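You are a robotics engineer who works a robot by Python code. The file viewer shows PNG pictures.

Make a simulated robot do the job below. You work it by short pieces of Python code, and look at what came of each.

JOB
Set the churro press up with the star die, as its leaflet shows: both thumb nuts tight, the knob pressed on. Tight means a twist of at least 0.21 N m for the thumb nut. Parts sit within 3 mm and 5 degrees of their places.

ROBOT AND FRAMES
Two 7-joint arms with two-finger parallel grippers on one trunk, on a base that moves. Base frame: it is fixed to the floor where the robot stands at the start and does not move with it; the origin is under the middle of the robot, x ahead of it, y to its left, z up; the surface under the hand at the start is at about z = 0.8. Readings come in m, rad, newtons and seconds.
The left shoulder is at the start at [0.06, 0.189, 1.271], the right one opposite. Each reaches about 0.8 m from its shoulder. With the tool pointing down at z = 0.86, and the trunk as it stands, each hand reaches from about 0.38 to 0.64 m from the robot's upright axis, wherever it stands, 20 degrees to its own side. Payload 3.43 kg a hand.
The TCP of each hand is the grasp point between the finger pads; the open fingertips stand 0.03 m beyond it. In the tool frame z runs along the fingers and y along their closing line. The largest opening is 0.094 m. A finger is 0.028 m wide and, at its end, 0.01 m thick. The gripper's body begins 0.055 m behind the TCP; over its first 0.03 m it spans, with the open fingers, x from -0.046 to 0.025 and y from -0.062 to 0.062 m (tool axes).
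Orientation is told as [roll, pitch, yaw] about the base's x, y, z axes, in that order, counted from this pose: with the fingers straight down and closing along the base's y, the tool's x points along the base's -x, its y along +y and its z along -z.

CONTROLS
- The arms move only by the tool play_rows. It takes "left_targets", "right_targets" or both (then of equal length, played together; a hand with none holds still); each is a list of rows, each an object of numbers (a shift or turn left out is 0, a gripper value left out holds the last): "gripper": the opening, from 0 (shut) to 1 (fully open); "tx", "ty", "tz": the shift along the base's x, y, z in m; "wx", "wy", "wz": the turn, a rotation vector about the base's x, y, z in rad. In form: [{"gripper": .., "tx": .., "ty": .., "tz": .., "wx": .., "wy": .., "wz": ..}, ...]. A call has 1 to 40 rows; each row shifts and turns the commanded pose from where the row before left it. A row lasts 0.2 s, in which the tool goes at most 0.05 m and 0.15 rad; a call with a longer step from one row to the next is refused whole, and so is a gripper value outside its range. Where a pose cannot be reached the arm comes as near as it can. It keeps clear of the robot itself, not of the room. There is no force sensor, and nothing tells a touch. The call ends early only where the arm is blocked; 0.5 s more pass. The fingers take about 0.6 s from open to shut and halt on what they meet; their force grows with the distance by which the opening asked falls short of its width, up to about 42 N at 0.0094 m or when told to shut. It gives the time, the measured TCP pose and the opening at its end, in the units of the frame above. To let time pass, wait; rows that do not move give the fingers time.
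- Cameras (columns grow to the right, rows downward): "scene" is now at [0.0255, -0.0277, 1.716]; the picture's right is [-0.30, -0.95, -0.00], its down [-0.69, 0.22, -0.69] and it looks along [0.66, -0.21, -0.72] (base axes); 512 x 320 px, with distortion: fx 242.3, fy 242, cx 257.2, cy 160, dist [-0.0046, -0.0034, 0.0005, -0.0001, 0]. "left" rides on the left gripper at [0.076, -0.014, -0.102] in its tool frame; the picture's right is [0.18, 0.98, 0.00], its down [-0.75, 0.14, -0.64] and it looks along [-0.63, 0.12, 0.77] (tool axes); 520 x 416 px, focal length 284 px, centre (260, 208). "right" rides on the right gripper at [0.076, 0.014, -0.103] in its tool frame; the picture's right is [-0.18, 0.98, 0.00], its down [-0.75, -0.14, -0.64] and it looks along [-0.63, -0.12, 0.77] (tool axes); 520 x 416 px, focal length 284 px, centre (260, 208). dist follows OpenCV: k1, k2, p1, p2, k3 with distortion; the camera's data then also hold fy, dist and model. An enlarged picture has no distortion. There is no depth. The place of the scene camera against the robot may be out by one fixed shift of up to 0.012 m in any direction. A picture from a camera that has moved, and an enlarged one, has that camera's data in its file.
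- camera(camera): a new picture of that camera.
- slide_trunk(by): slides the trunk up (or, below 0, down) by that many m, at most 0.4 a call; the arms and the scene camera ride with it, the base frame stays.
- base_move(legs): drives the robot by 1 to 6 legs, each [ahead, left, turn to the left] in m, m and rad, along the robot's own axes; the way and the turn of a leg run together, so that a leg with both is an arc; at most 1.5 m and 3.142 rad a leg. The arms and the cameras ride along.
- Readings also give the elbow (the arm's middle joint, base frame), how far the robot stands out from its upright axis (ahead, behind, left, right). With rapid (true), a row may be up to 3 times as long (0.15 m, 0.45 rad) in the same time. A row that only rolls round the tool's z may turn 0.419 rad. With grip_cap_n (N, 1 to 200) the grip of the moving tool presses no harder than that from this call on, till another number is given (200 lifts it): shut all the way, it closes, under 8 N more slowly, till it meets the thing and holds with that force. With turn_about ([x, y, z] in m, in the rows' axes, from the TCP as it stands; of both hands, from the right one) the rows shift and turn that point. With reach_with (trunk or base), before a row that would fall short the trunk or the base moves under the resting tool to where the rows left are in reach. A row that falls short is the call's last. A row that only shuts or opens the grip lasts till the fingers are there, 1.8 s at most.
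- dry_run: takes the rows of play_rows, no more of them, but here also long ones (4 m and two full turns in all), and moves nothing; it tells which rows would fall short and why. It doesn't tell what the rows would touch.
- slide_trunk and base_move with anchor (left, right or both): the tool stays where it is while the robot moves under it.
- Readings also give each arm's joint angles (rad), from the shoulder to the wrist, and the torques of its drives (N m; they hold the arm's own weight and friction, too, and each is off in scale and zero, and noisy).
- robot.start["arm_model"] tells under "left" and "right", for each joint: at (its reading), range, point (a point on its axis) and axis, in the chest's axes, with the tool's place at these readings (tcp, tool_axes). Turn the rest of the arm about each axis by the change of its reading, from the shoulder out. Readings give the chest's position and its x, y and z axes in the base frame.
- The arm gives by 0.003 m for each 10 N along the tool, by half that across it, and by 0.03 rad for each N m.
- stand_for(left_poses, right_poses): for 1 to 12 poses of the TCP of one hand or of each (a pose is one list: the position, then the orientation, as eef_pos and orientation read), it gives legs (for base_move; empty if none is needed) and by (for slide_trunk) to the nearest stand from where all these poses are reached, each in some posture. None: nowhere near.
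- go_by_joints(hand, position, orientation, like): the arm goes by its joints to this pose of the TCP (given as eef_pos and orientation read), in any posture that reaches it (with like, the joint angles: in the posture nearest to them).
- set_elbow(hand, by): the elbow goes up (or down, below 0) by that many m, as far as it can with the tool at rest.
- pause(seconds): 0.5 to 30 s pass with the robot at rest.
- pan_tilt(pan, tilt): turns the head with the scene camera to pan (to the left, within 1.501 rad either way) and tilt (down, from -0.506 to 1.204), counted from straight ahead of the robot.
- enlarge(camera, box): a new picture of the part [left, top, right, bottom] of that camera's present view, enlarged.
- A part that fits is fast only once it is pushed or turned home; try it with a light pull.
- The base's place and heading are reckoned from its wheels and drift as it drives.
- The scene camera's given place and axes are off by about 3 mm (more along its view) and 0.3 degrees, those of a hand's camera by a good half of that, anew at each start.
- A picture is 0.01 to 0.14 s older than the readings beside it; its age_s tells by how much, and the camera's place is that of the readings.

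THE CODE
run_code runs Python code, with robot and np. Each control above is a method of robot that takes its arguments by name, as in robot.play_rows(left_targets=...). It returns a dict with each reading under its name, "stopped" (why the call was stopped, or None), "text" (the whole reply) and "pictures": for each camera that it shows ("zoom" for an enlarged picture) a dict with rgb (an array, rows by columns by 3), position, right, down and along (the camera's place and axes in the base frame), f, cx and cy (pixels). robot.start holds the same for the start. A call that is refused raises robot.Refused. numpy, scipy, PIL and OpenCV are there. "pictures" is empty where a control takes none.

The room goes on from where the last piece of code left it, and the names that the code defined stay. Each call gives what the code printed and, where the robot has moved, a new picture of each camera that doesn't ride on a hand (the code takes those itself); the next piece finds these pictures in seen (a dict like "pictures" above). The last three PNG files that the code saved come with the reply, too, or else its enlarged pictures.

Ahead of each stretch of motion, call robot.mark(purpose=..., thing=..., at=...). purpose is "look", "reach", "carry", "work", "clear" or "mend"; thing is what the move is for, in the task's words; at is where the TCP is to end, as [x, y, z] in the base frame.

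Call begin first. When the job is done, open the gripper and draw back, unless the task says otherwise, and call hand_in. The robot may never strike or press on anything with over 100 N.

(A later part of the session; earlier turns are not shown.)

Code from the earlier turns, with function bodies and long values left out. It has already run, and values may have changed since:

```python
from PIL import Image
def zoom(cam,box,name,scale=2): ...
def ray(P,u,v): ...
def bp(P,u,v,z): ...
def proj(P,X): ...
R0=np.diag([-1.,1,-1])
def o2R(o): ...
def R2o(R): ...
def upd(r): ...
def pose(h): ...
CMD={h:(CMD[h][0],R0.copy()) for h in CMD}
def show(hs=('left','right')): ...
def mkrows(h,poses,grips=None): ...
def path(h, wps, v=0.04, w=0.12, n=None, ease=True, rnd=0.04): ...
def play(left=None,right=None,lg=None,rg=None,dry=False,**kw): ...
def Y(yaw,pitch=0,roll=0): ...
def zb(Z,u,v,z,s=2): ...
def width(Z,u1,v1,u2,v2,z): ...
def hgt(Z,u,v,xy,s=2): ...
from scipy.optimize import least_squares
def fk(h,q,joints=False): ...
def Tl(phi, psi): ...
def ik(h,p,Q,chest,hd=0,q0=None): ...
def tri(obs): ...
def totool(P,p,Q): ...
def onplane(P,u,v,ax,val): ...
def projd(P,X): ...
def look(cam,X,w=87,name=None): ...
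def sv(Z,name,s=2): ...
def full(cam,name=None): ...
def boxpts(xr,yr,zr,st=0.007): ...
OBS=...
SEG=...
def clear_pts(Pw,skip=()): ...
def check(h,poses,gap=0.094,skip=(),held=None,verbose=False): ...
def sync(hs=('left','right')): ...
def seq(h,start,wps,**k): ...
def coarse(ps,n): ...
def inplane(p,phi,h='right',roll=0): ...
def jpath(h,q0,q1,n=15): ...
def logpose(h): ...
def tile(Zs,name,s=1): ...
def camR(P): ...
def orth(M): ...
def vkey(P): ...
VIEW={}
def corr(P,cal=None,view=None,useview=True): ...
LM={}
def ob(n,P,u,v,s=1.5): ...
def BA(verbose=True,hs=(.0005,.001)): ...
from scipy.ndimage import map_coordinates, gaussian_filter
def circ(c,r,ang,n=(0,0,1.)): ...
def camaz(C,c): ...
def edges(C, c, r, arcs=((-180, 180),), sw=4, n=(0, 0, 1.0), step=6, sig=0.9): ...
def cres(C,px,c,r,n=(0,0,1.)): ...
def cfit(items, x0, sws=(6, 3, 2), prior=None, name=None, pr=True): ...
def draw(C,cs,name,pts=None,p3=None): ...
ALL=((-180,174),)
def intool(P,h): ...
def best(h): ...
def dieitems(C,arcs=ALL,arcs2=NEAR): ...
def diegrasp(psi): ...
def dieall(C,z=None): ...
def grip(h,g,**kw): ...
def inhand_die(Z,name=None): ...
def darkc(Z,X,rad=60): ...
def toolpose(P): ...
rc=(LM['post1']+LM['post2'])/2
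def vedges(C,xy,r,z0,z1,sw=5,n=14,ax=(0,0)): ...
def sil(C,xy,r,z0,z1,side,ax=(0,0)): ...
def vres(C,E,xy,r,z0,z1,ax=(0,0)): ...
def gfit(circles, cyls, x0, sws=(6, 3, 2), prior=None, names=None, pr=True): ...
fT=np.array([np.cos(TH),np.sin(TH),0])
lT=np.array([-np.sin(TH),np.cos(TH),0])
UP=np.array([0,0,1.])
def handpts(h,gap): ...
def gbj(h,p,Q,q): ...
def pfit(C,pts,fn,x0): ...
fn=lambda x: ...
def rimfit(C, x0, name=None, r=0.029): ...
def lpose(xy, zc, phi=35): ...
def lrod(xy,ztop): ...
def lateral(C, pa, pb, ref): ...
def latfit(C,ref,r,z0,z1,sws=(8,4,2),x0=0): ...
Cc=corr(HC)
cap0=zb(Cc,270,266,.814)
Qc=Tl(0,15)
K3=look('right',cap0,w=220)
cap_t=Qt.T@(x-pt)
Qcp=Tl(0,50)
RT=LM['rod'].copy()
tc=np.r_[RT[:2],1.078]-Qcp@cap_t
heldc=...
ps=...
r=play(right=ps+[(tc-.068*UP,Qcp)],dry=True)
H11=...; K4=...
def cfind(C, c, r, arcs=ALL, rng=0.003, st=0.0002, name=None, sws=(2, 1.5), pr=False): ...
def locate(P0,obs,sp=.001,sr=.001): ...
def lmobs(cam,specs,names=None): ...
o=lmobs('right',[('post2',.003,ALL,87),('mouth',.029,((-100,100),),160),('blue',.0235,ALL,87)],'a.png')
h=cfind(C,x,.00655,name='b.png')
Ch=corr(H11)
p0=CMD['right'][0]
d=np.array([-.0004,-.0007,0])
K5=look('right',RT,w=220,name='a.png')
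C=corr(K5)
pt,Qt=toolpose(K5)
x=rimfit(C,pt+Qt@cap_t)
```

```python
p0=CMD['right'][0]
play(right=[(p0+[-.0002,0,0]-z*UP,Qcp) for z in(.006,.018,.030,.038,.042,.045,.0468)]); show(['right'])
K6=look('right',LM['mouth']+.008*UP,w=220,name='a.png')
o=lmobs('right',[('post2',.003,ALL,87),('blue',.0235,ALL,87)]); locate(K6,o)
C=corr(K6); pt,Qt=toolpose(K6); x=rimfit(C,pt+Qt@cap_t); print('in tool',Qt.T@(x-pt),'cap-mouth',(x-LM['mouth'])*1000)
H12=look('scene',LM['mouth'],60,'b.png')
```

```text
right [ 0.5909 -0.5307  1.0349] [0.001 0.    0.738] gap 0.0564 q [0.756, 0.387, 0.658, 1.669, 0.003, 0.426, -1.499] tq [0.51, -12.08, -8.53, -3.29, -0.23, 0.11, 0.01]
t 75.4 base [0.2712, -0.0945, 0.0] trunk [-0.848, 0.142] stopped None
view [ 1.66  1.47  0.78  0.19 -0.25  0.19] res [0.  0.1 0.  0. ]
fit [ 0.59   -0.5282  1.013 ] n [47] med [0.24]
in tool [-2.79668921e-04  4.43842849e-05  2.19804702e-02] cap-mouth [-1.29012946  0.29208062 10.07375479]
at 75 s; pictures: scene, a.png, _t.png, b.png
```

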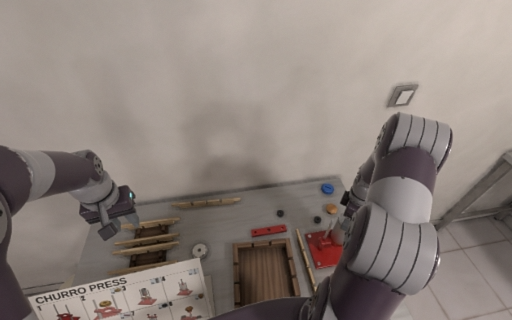

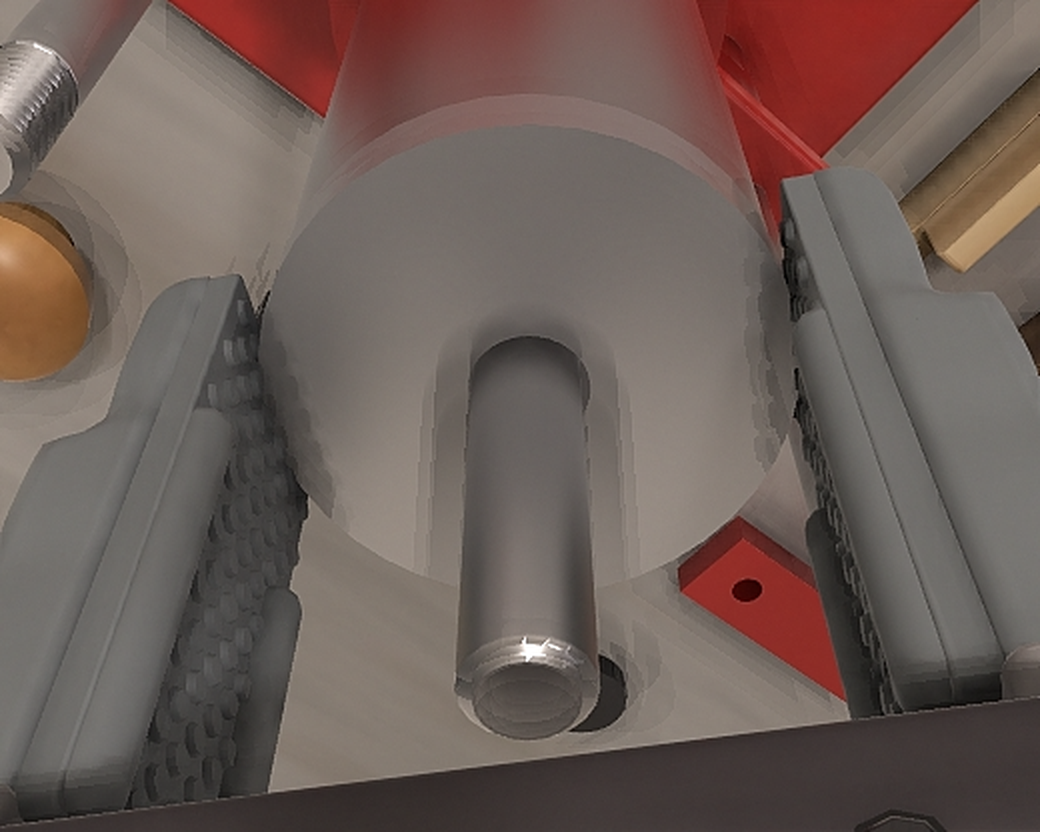

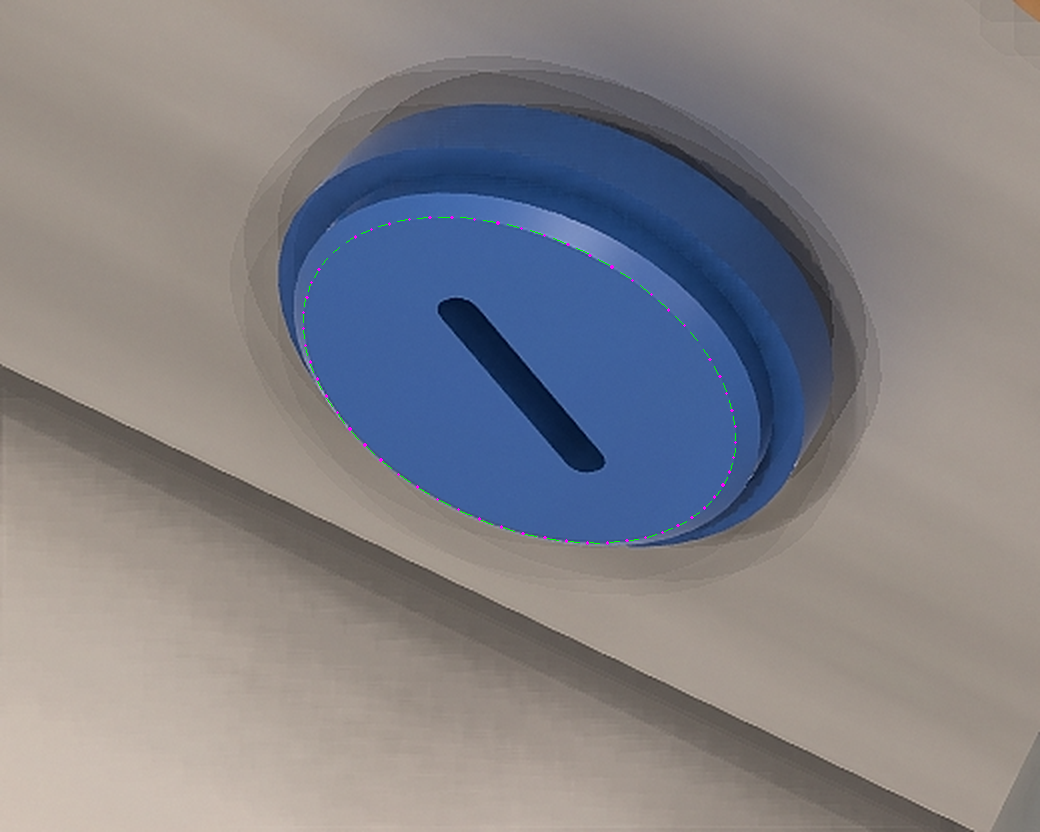

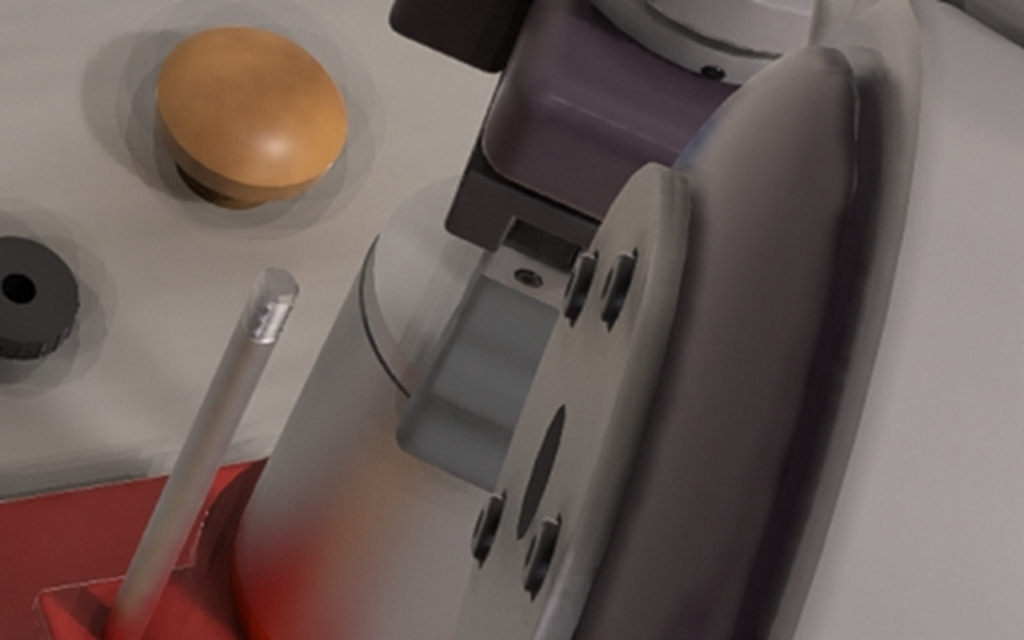

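```python
print([round(float(zb(Cc,u,v,.84)@fT),4) for u,v in[(331,547),(620,520),(914,492)]],LM['brC']@fT)
p0=CMD['right'][0]; p1=p0+[.0006,0,-.0014]
Qg=Tl(0,90); BR=LM['brC'].copy(); pre=np.r_[BR[:2],.895]
ps=seq('right',(p1,Qcp),[(p1+.045*UP,Qcp),(p1+.075*UP+[.012,.012,0],Tl(0,55)),([.665,-.42,1.10],Tl(0,70)),([.72,-.325,.98],Tl(0,86)),(pre,Qg)],v=.04)
rg=[None]*len(ps); rg[-5]=.62; rg[-4]=.48
check('right',ps,gap=.072,skip=('barrel',)); check('right',[(np.r_[BR[:2],.8315],Qg)],gap=.045,skip=('bridge','table'))
r=play(right=[(p1,Qcp)]+ps+[(np.r_[BR[:2],.8315],Qg)],dry=True)
if 'every row' in r['text']:
    play(right=[(p1,Qcp)]*2)
    robot.mark(purpose='clear',thing='barrel cap',at=[float(p1[0]),float(p1[1]),1.10])
    play(right=[(p1,Qcp)],rg=[.76])
    K7=look('right',LM['mouth']+.008*UP,w=220); H13=look('scene',LM['mouth'],60,'b.png')
    robot.mark(purpose='reach',thing='bridge bar',at=[float(BR[0]),float(BR[1]),.8315])
    play(right=ps,rg=rg); show(['right']); logpose('right')
    G1=look('right',BR,w=260,name='a.png')
```

```text
[0.7202, 0.7122, 0.7041] 0.7647712612830755
{'finger': (0.023, 'trayB', 13), 'carr': (0.037, 'rod', 0), 'body': (0.042, 'rod', 0), 'wrist': (0.098, 'rod', 0), 'cam': (0.083, 'post1', 9), 'fore': (0.165, 'post1', 13)} q end [ 0.07  0.89  0.64  1.29  0.    0.32 -1.51]
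{'finger': (0.005, 'trayB', 0), 'carr': (0.026, 'trayB', 0), 'body': (0.045, 'trayB', 0), 'wrist': (0.089, 'trayB', 0), 'cam': (0.082, 'trayB', 0), 'fore': (0.15, 'post1', 0)} q end [ 0.07  1.12  0.59  1.16  0.    0.27 -1.51]
every row is in reach
right [ 0.7304 -0.309   0.8961] [0.005 0.004 1.438] gap 0.045 q [0.063, 0.888, 0.646, 1.285, -0.009, 0.328, -1.494] tq [-0.52, -14.14, -8.57, -3.4, -0.01, 0.01, 0.03]
t 79.8 base [0.2711, -0.0945, 0.0] trunk [-0.848, 0.142] stopped None
cam in tool [ 0.0771  0.0154 -0.1006] [-0.6315 -0.1158  0.7667] [-0.183   0.9831 -0.0022] | read-cmd [0.1 0.1 1.1] [-3.3  5.5 -0.1] | fk-read [-1.3  1.1  0.2]
at 80 s; pictures: scene, b.png, a.png
```

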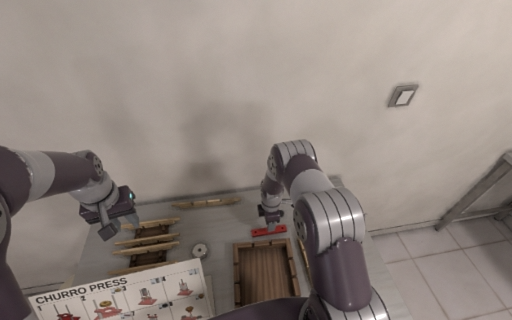

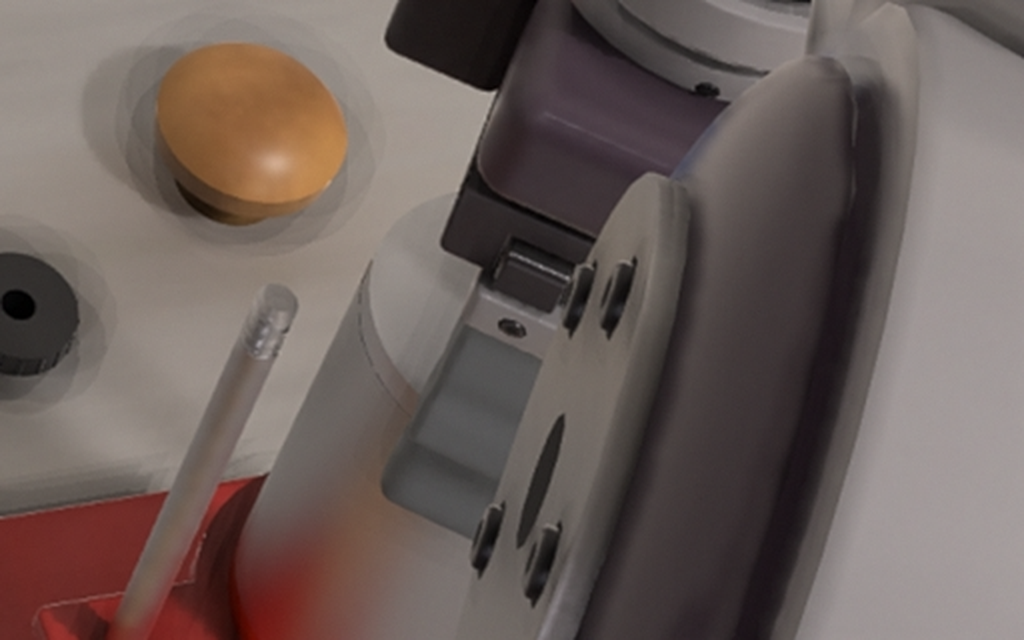

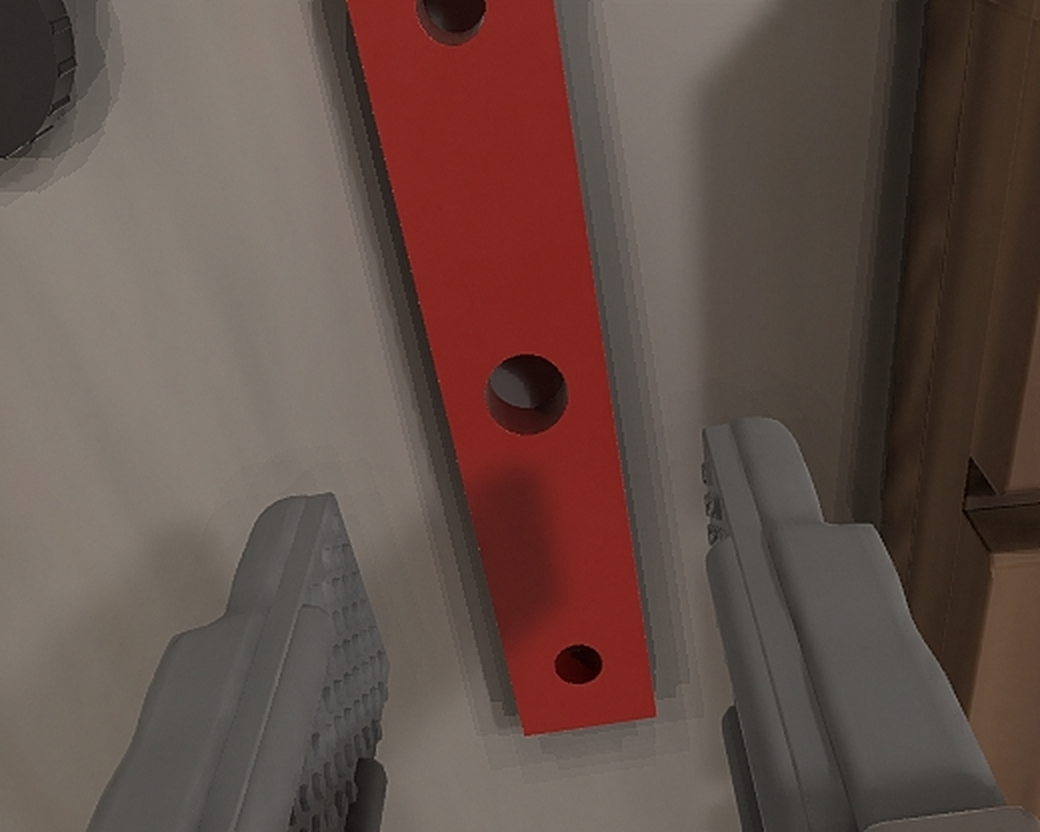

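```python
ZB=.8115
def holes(guess,rs,w=87,name=None):
    out=[];ims=[]
    for g,r in zip(guess,rs):
        P=look('right',g,w=w); C=corr(P); x=cfind(C,g,r,sws=(3,2)); y=cfit([(C,lambda y:([y[0],y[1],g[2]],y[2]),ALL)],np.r_[x[:2],r],sws=(3,2),name='_t.png'); out.append(np.r_[y[:2],g[2],y[2]]); ims.append(np.array(Image.open('_t.png').resize((520,416))))
    if name: tile(ims,name)
    return np.array(out),P
hs,_=holes([np.r_[BR[:2],ZB]+s*.056*lT for s in(-1,0,1)],[.0047,.007,.0047],name='a.png')
d=hs[2]-hs[0]; print(np.linalg.norm(d[:2]),np.arctan2(-d[0],d[1]))
C=corr(G1); print('width',width(C,440,390,609,385,ZB),'tray',[round(float((zb(C,u,v,z)-hs[1,:3])@fT),4) for u,v,z in[(885,450,.8),(968,460,.84)]])
pt,Qt=toolpose(G1); print(pt,CMD['right'][0])
```

```text
fit [ 0.7214 -0.3668  0.0047] n [58] med [0.22]
fit [ 0.7288 -0.3117  0.0069] n [60] med [0.25]
fit [ 0.7362 -0.2566  0.0047] n [60] med [0.1]
0.11114830565016609 -0.1331402298168123
width 0.02812750509158363 tray [-0.0619, -0.0642]
[ 0.72850139 -0.30964516  0.8942604 ] [ 0.73029196 -0.30911916  0.895     ]
at 80 s; pictures: _t.png, a.png
```

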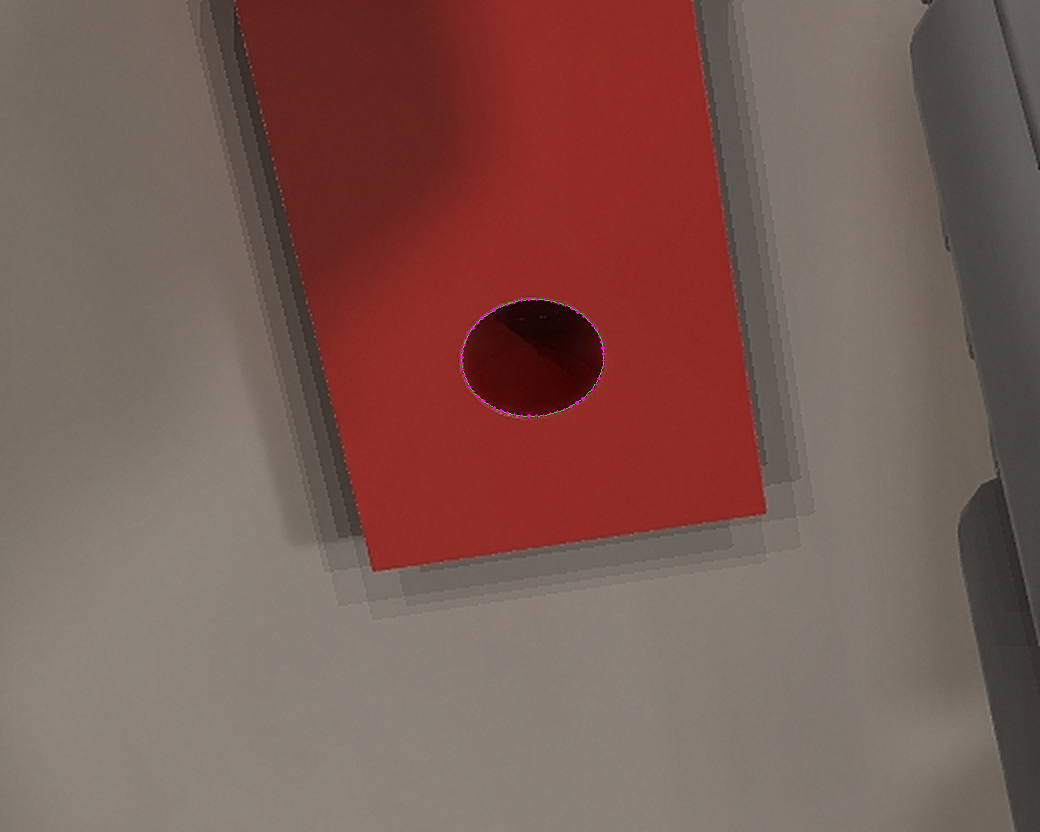

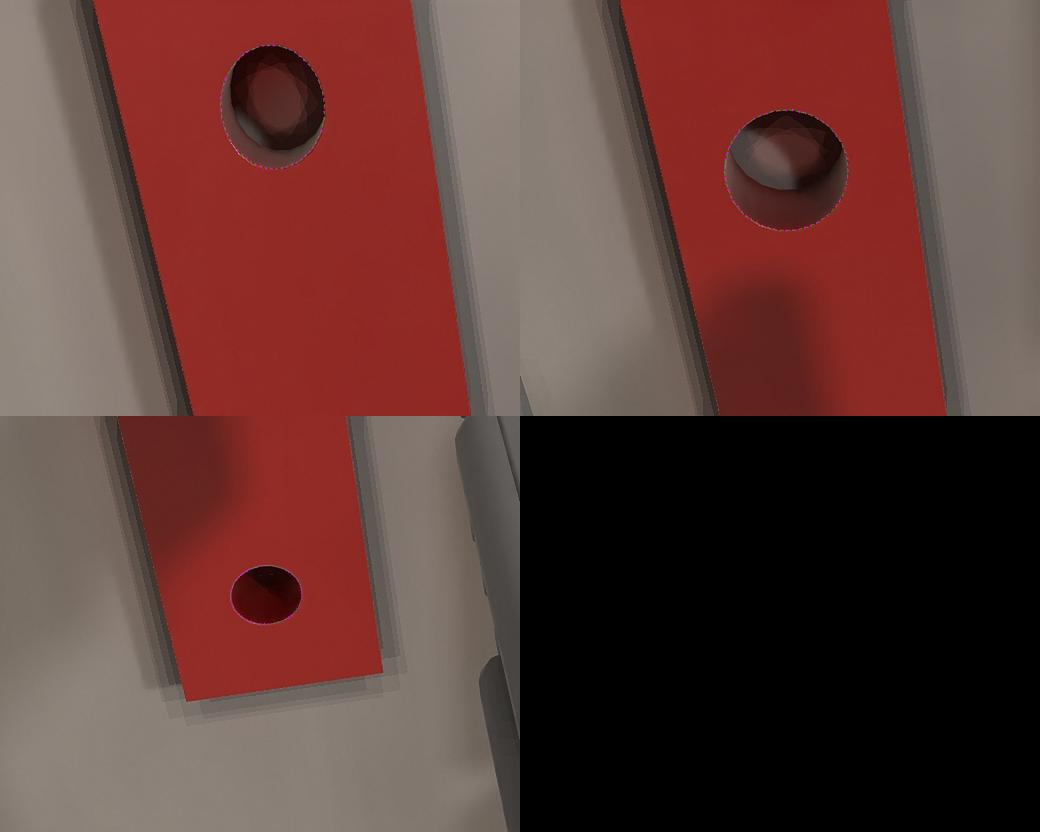

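```python
gg=np.array([.7305,-.3103,.8318])
play(right=path('right',[(gg+.02*UP,Qg),(gg,Qg)],v=.025)); show(['right'])
full('right','b.png')
def bridge_inhand(guess_t=None,name=None):
    # near and middle hole in the tool frame; depth from their 56 mm spacing
    pb,Qb=best('right'); gs=[np.array([.056,0,.0205]),np.array([0,0,.0205])] if guess_t is None else guess_t
    Ws=[];xs=[];ims=[]
    for g,r in zip(gs,(.00475,.007)):
        P=look('right',pb+Qb@g,w=100); T=intool(P,'right'); W=dict(T)
        for k in('position','right','down','along'): W[k]=R0@T[k]
        x=cfind(W,R0@g,r,sws=(3,2),name='_t.png'); Ws.append(W); xs.append(x); ims.append(np.array(Image.open('_t.png').resize((520,416))))
    if name: tile(ims,name)
    o=Ws[0]['position']; s=.056/np.linalg.norm(xs[0]-xs[1]); out=[R0.T@(o+s*(x-o)) for x in xs]; print('near',out[0].round(4),'mid',out[1].round(4),'yaw',round(float(np.arctan2(*(out[0]-out[1])[[1,0]])),4)); return out
bt=bridge_inhand(name='a.png')
```

```text
right [ 0.732  -0.3093  0.8307] [0.005 0.004 1.438] gap 0.045 q [0.065, 1.105, 0.625, 1.127, -0.009, 0.288, -1.496] tq [-0.37, -15.78, -7.75, -2.82, -0.18, -0.04, 0.03]
t 81.2 base [0.2711, -0.0945, 0.0] trunk [-0.848, 0.142] stopped None
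near [ 0.0565 -0.0004  0.0201] mid [ 0.0005 -0.0005  0.0201] yaw 0.0012
at 81 s; pictures: scene, b.png, _t.png, a.png
```

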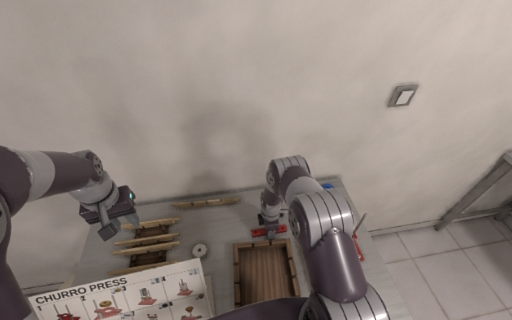

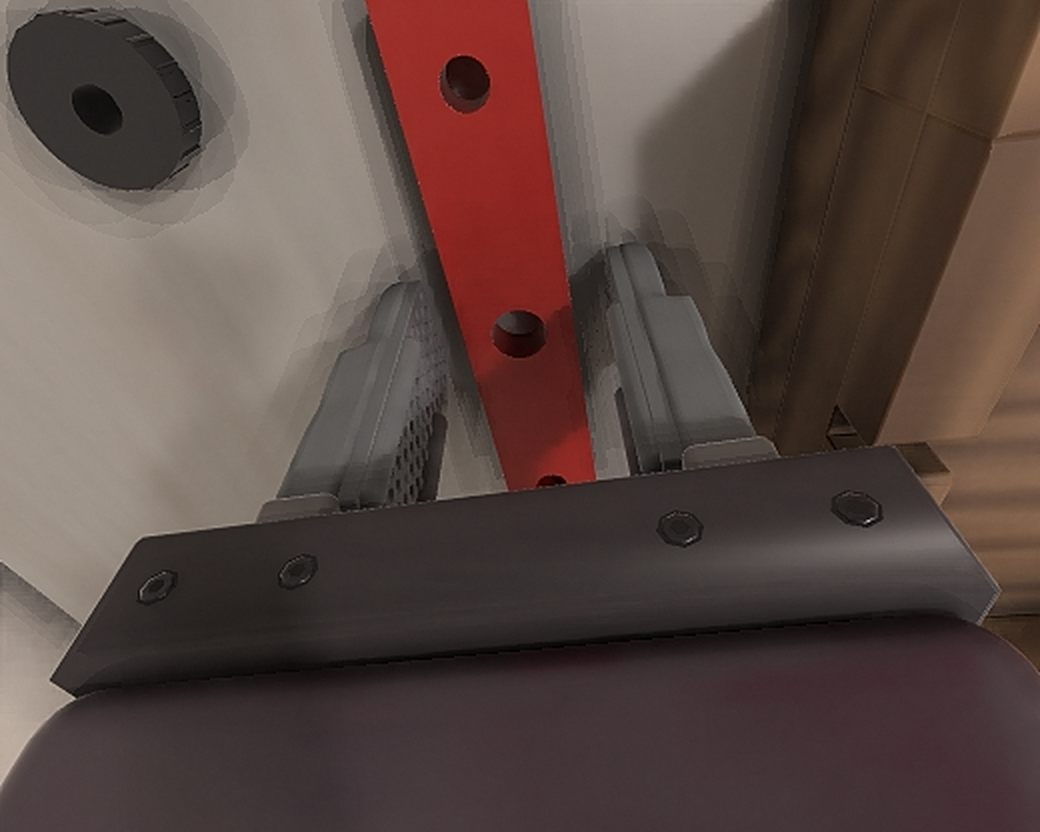

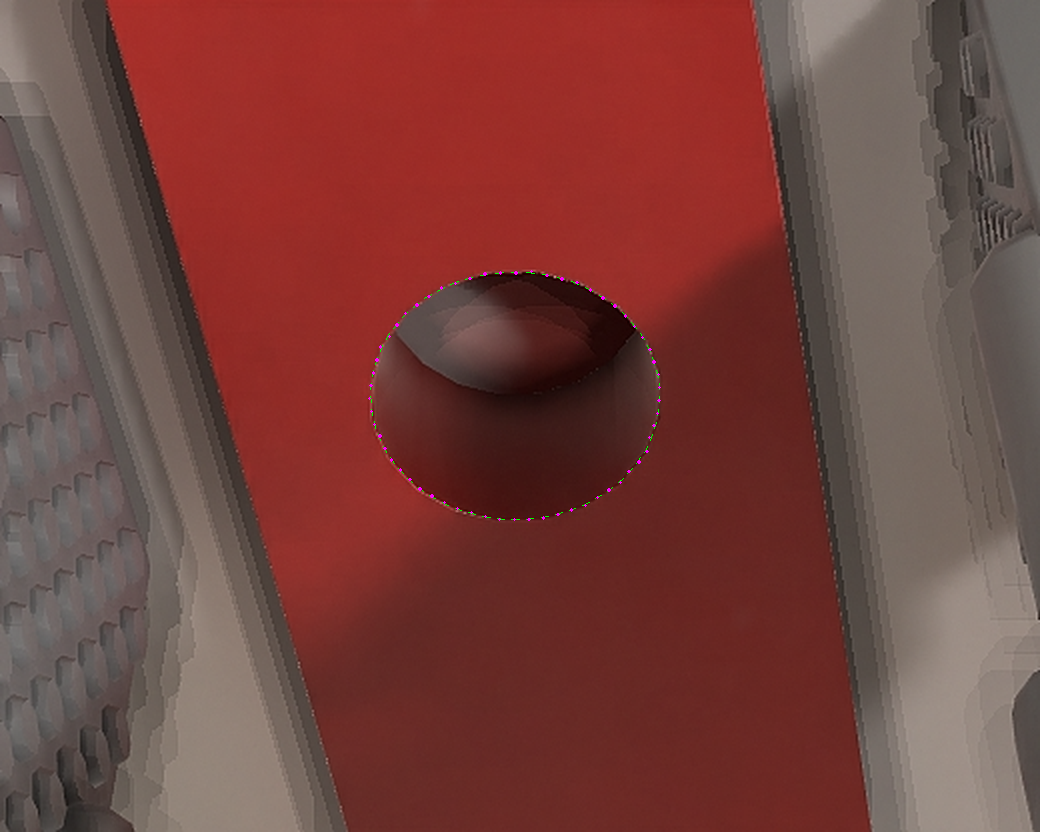

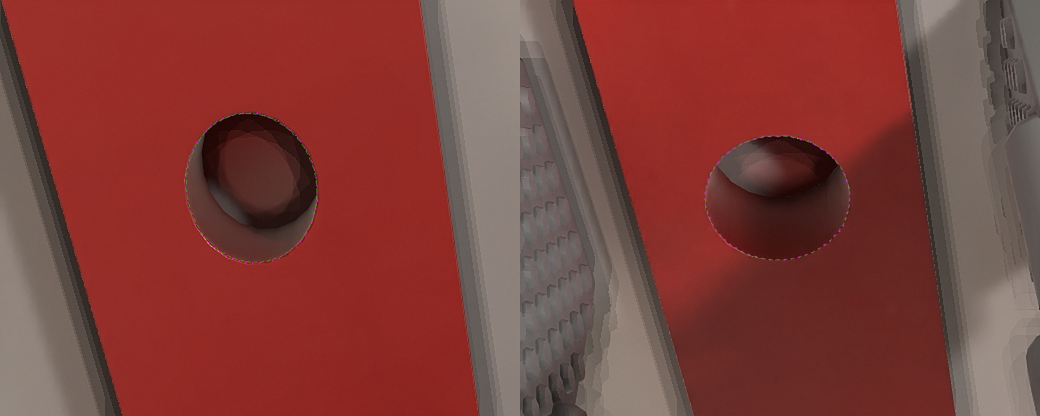

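```python
NP=look('right',[.7912,-.3829,.808],w=130)
grip('right',0.0)
bt=bridge_inhand(bt)
del SEG['bridge']; OBS['barrel']=(rc[0],rc[1],.029,1.011)
PM=(LM['post1']+LM['post2'])/2; pd=LM['post1']-LM['post2']; THp=np.arctan2(-pd[0],pd[1]); print(PM,THp)
yawb=np.arctan2(*(bt[0]-bt[1])[[1,0]]); Qbr=Y(THp+np.pi/2+yawb); print('near hole dir',Qbr@(bt[0]-bt[1])/.056,-pd/np.linalg.norm(pd))
tb=np.r_[PM[:2]+[.0004,0],1.0755]-Qbr@bt[1]
heldg=boxpts((-.071,.071),(-.014,.014),(.02,.032))
p0=CMD['right'][0]
ps=path('right',[(p0+.07*UP,Qg),([.71,-.35,1.03],Qg),([.66,-.45,1.115],Qbr),(tb+.02*UP,Qbr),(tb,Qbr)],v=.04)
print(len(ps)); check('right',ps[1:],gap=.028,held=heldg); r=play(right=ps+[(tb-.052*UP,Qbr)],dry=True)
if 'every row' in r['text']:
    robot.mark(purpose='carry',thing='bridge bar',at=[float(tb[0]),float(tb[1]),1.043])
    play(right=ps); show(['right']); logpose('right')
    G2=full('right','a.png'); H14=look('scene',PM+.015*UP,70,'b.png'); G3=look('right',LM['post2']+.02*UP,w=100,name='c.png')
```

```text
gap 0.0275 None
near [0.0567 0.0002 0.0203] mid [0.0007 0.0001 0.0203] yaw 0.0015
[ 0.59089065 -0.5282146   1.03559488] -0.13303531669000346
near hole dir [-0.13264325 -0.99116385  0.        ] [-0.13264281 -0.9911606  -0.00255844]
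14
{'finger': (0.01, 'rod', 12), 'carr': (0.07, 'trayB', 0), 'body': (0.089, 'trayB', 0), 'wrist': (0.134, 'trayB', 0), 'cam': (0.086, 'post1', 3), 'held': (0.005, 'rod', 12), 'fore': (0.159, 'post1', 0)} q end [ 0.76  0.26  0.58  1.72  0.    0.58 -2.19]
every row is in reach
right [ 0.5912 -0.5278  1.0959] [1.000e-03 2.000e-03 1.441e+00] gap 0.0275 q [0.747, 0.25, 0.588, 1.728, -0.005, 0.574, -2.183] tq [-0.01, -11.85, -9.18, -4.33, -0.14, -0.04, -0.05]
t 85.1 base [0.2712, -0.0945, 0.0] trunk [-0.848, 0.142] stopped None
cam in tool [ 0.0766  0.0134 -0.103 ] [-0.6307 -0.1189  0.7669] [-0.1864  0.9825 -0.001 ] | read-cmd [-0.3 -0.3  0.1] [-1.9  1.3  1.8] | fk-read [-0.3  1.7  0.9]
at 85 s; pictures: scene, a.png, b.png, c.png
```

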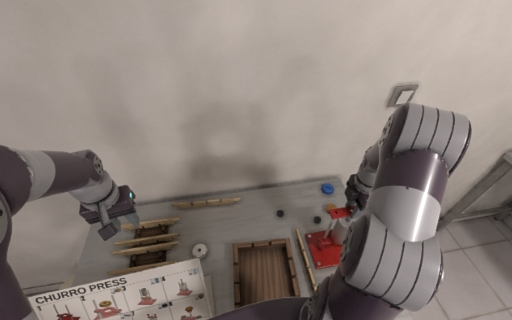

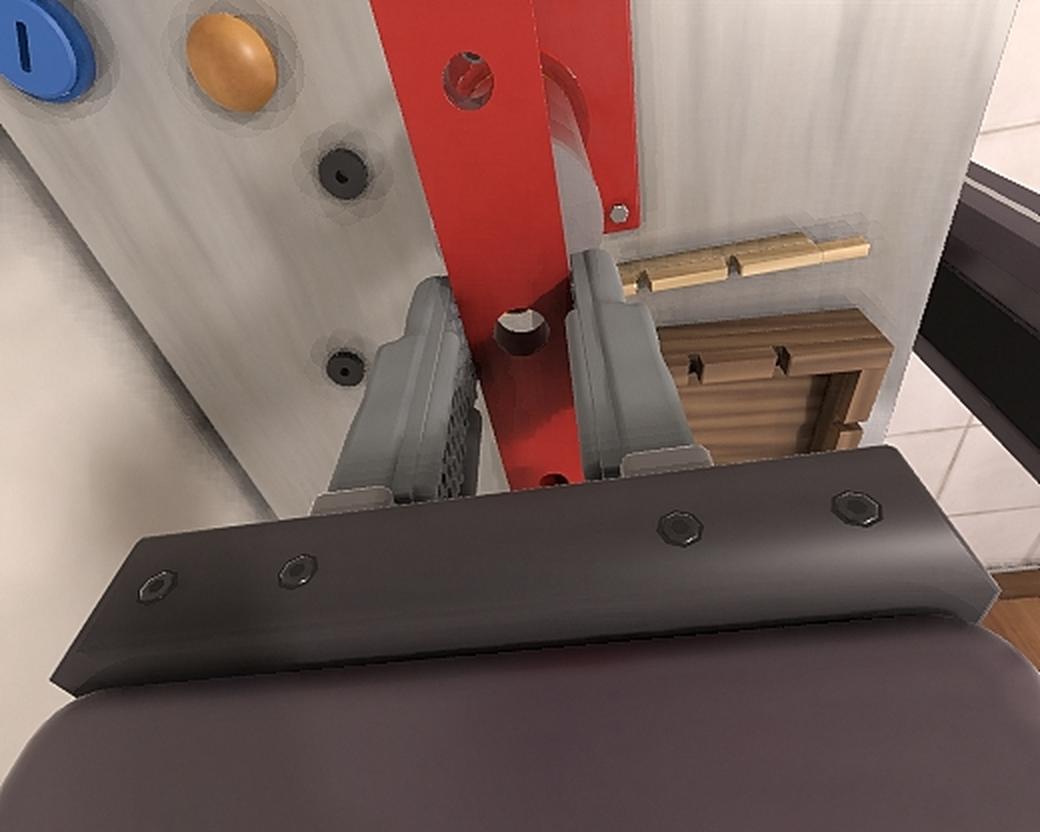

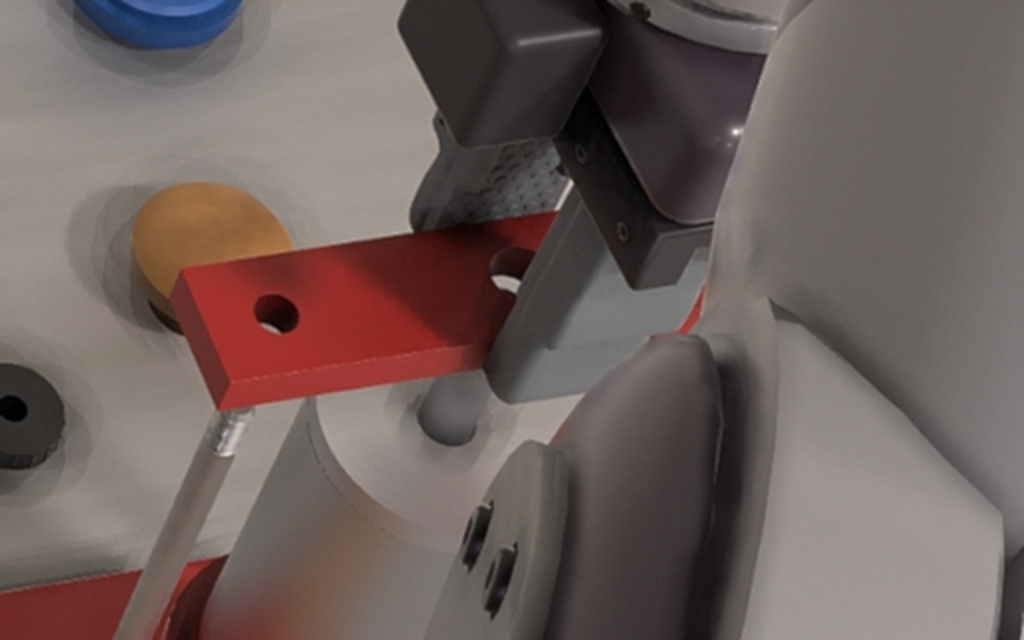

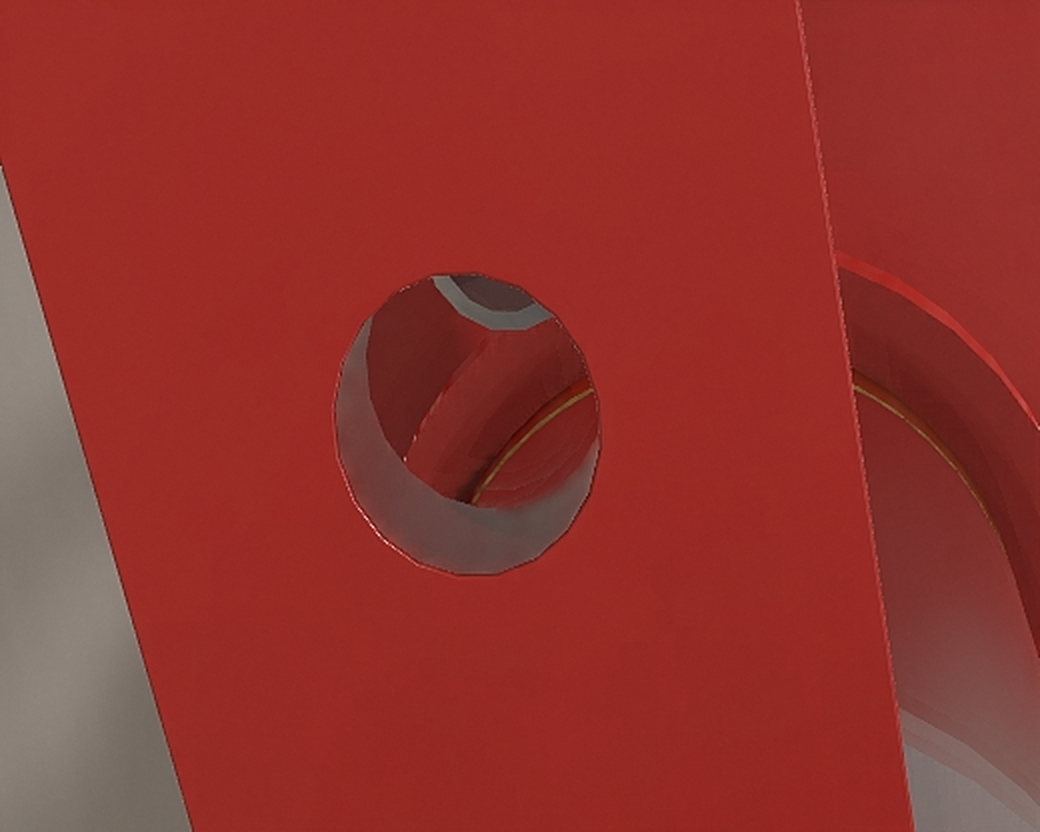

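```python
C=corr(G3); pt,Qt=toolpose(G3); hn=pt+Qt@bt[0]; hm=pt+Qt@bt[1]
p2=pfit(C,[(453,278),(470,300),(505,311),(535,305)],lambda x:([x[0],x[1],1.0356],.003),LM['post2'][:2]); print('near hole - post2',(hn[:2]-p2)*1000,'in view',(p2-LM['post2'][:2])*1000,hn[2])
Ch=corr(H14); print('head post1',latfit(Ch,LM['post1'],.004,.97,1.015),'hole',lateral(Ch,(276,314),(276,314),LM['post1']), zb(Ch,276,314,1.0755)-LM['post1'])
print('head rod',latfit(Ch,RT,.006,1.015,1.025,sws=(5,3)))
```

```text
near hole - post2 [-0.76482677  1.32438913] in view [ 1.21838197 -2.21018152] 1.0763097714531282
head post1 (array([-0.31143602,  3.89739587]), array([0.75625233, 0.65428007])) hole (array([0.19, 0.  ]), array([0.756, 0.654])) [-0.0008904   0.00132014  0.03976205]
head rod (array([-0.45092052,  5.99166384]), array([0.80751354, 0.58984903]))
at 85 s; pictures: none, as the robot has not moved
```

```python
p0=CMD['right'][0]; d=np.array([.0006,-.0012,0])
play(right=[(p0+d-z*UP,Qbr) for z in(.002,.006,.012,.019,.025)]); show(['right'])
G4=look('right',LM['post2']+.01*UP,w=100); H15=look('scene',PM+.005*UP+.02*lT,60,'b.png')
C=corr(G4); pt,Qt=toolpose(G4); hn=pt+Qt@bt[0]
draw(C,[(hn,.00475),(LM['post2'],.003)],'a.png')
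```

```text
right [ 0.5924 -0.5299  1.0701] [1.000e-03 2.000e-03 1.439e+00] gap 0.0275 q [0.75, 0.307, 0.616, 1.702, -0.005, 0.515, -2.185] tq [0.03, -12.2, -9.29, -3.74, -0.11, -0.02, -0.01]
t 86.4 base [0.2711, -0.0945, 0.0] trunk [-0.848, 0.142] stopped None
at 86 s; pictures: scene, b.png, a.png
```

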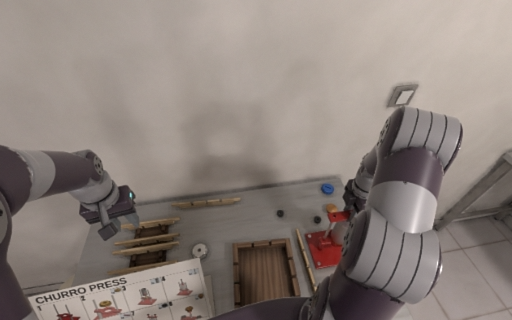

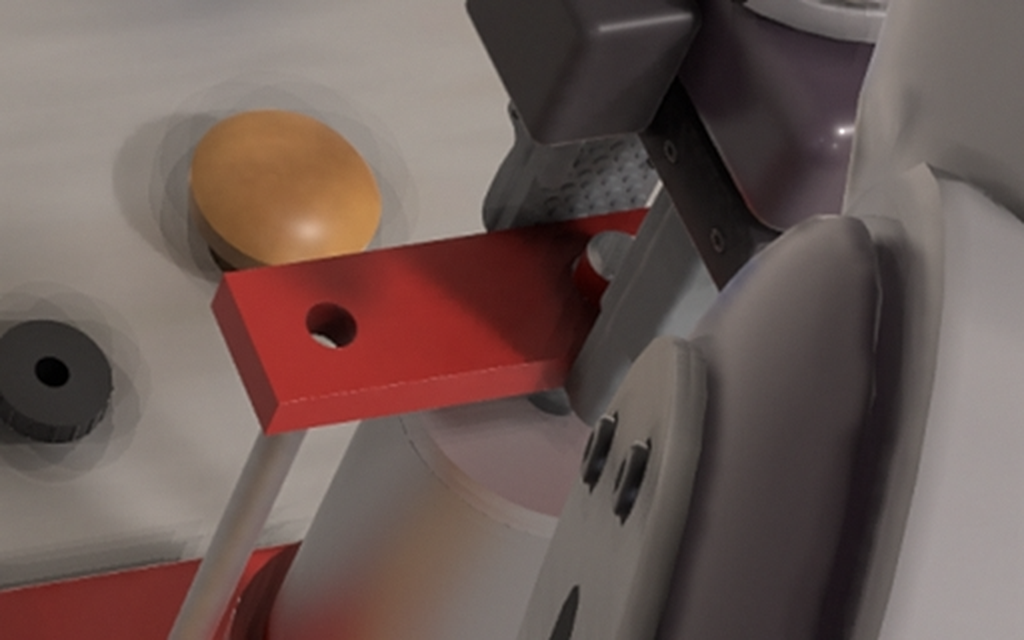

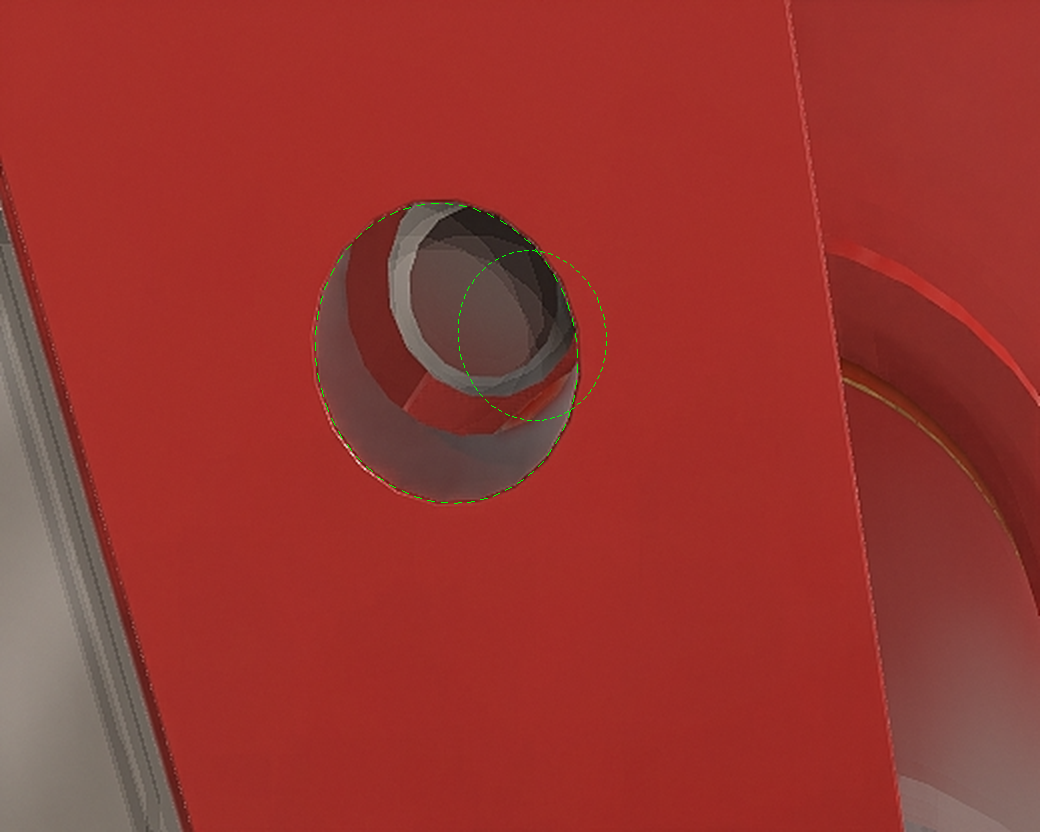

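```python
zrel=hn[2]-(1.0503-1.0356)
p2=pfit(C,[(410,290),(425,235),(430,350),(485,378),(535,355),(558,305)],lambda x:([x[0],x[1],zrel],.003),LM['post2'][:2]); print('near hole - post2',(hn[:2]-p2)*1000)
Ch=corr(H15); print('head post1',latfit(Ch,LM['post1'],.004,.97,1.01)[0],'hole',lateral(Ch,(331.5,325.5),(331.5,325.5),LM['post1']))
```

```text
near hole - post2 [ 0.31808577 -0.31051398]
head post1 [-0.36087361  3.89430971] hole (array([-0.42,  0.  ]), array([0.756, 0.655]))
at 86 s; pictures: none, as the robot has not moved
```

```python
p0=CMD['right'][0]; d=np.array([0,.0002,0])
play(right=[(p0+d-z*UP,Qbr) for z in(.003,.007,.013,.019,.024,.0272)]); show(['right'])
G5=look('right',LM['post2']-.005*UP,w=100,name='a.png'); H16=look('scene',PM-.01*UP+.02*lT,60,'b.png'); full('right','c.png')
```

```text
right [ 0.5936 -0.5277  1.045 ] [1.000e-03 2.000e-03 1.439e+00] gap 0.0275 q [0.749, 0.363, 0.648, 1.681, -0.005, 0.449, -2.183] tq [0.3, -11.68, -9.2, -4.1, -0.13, 0.0, -0.06]
t 88.0 base [0.2711, -0.0945, 0.0] trunk [-0.848, 0.142] stopped None
at 88 s; pictures: scene, a.png, b.png, c.png
```

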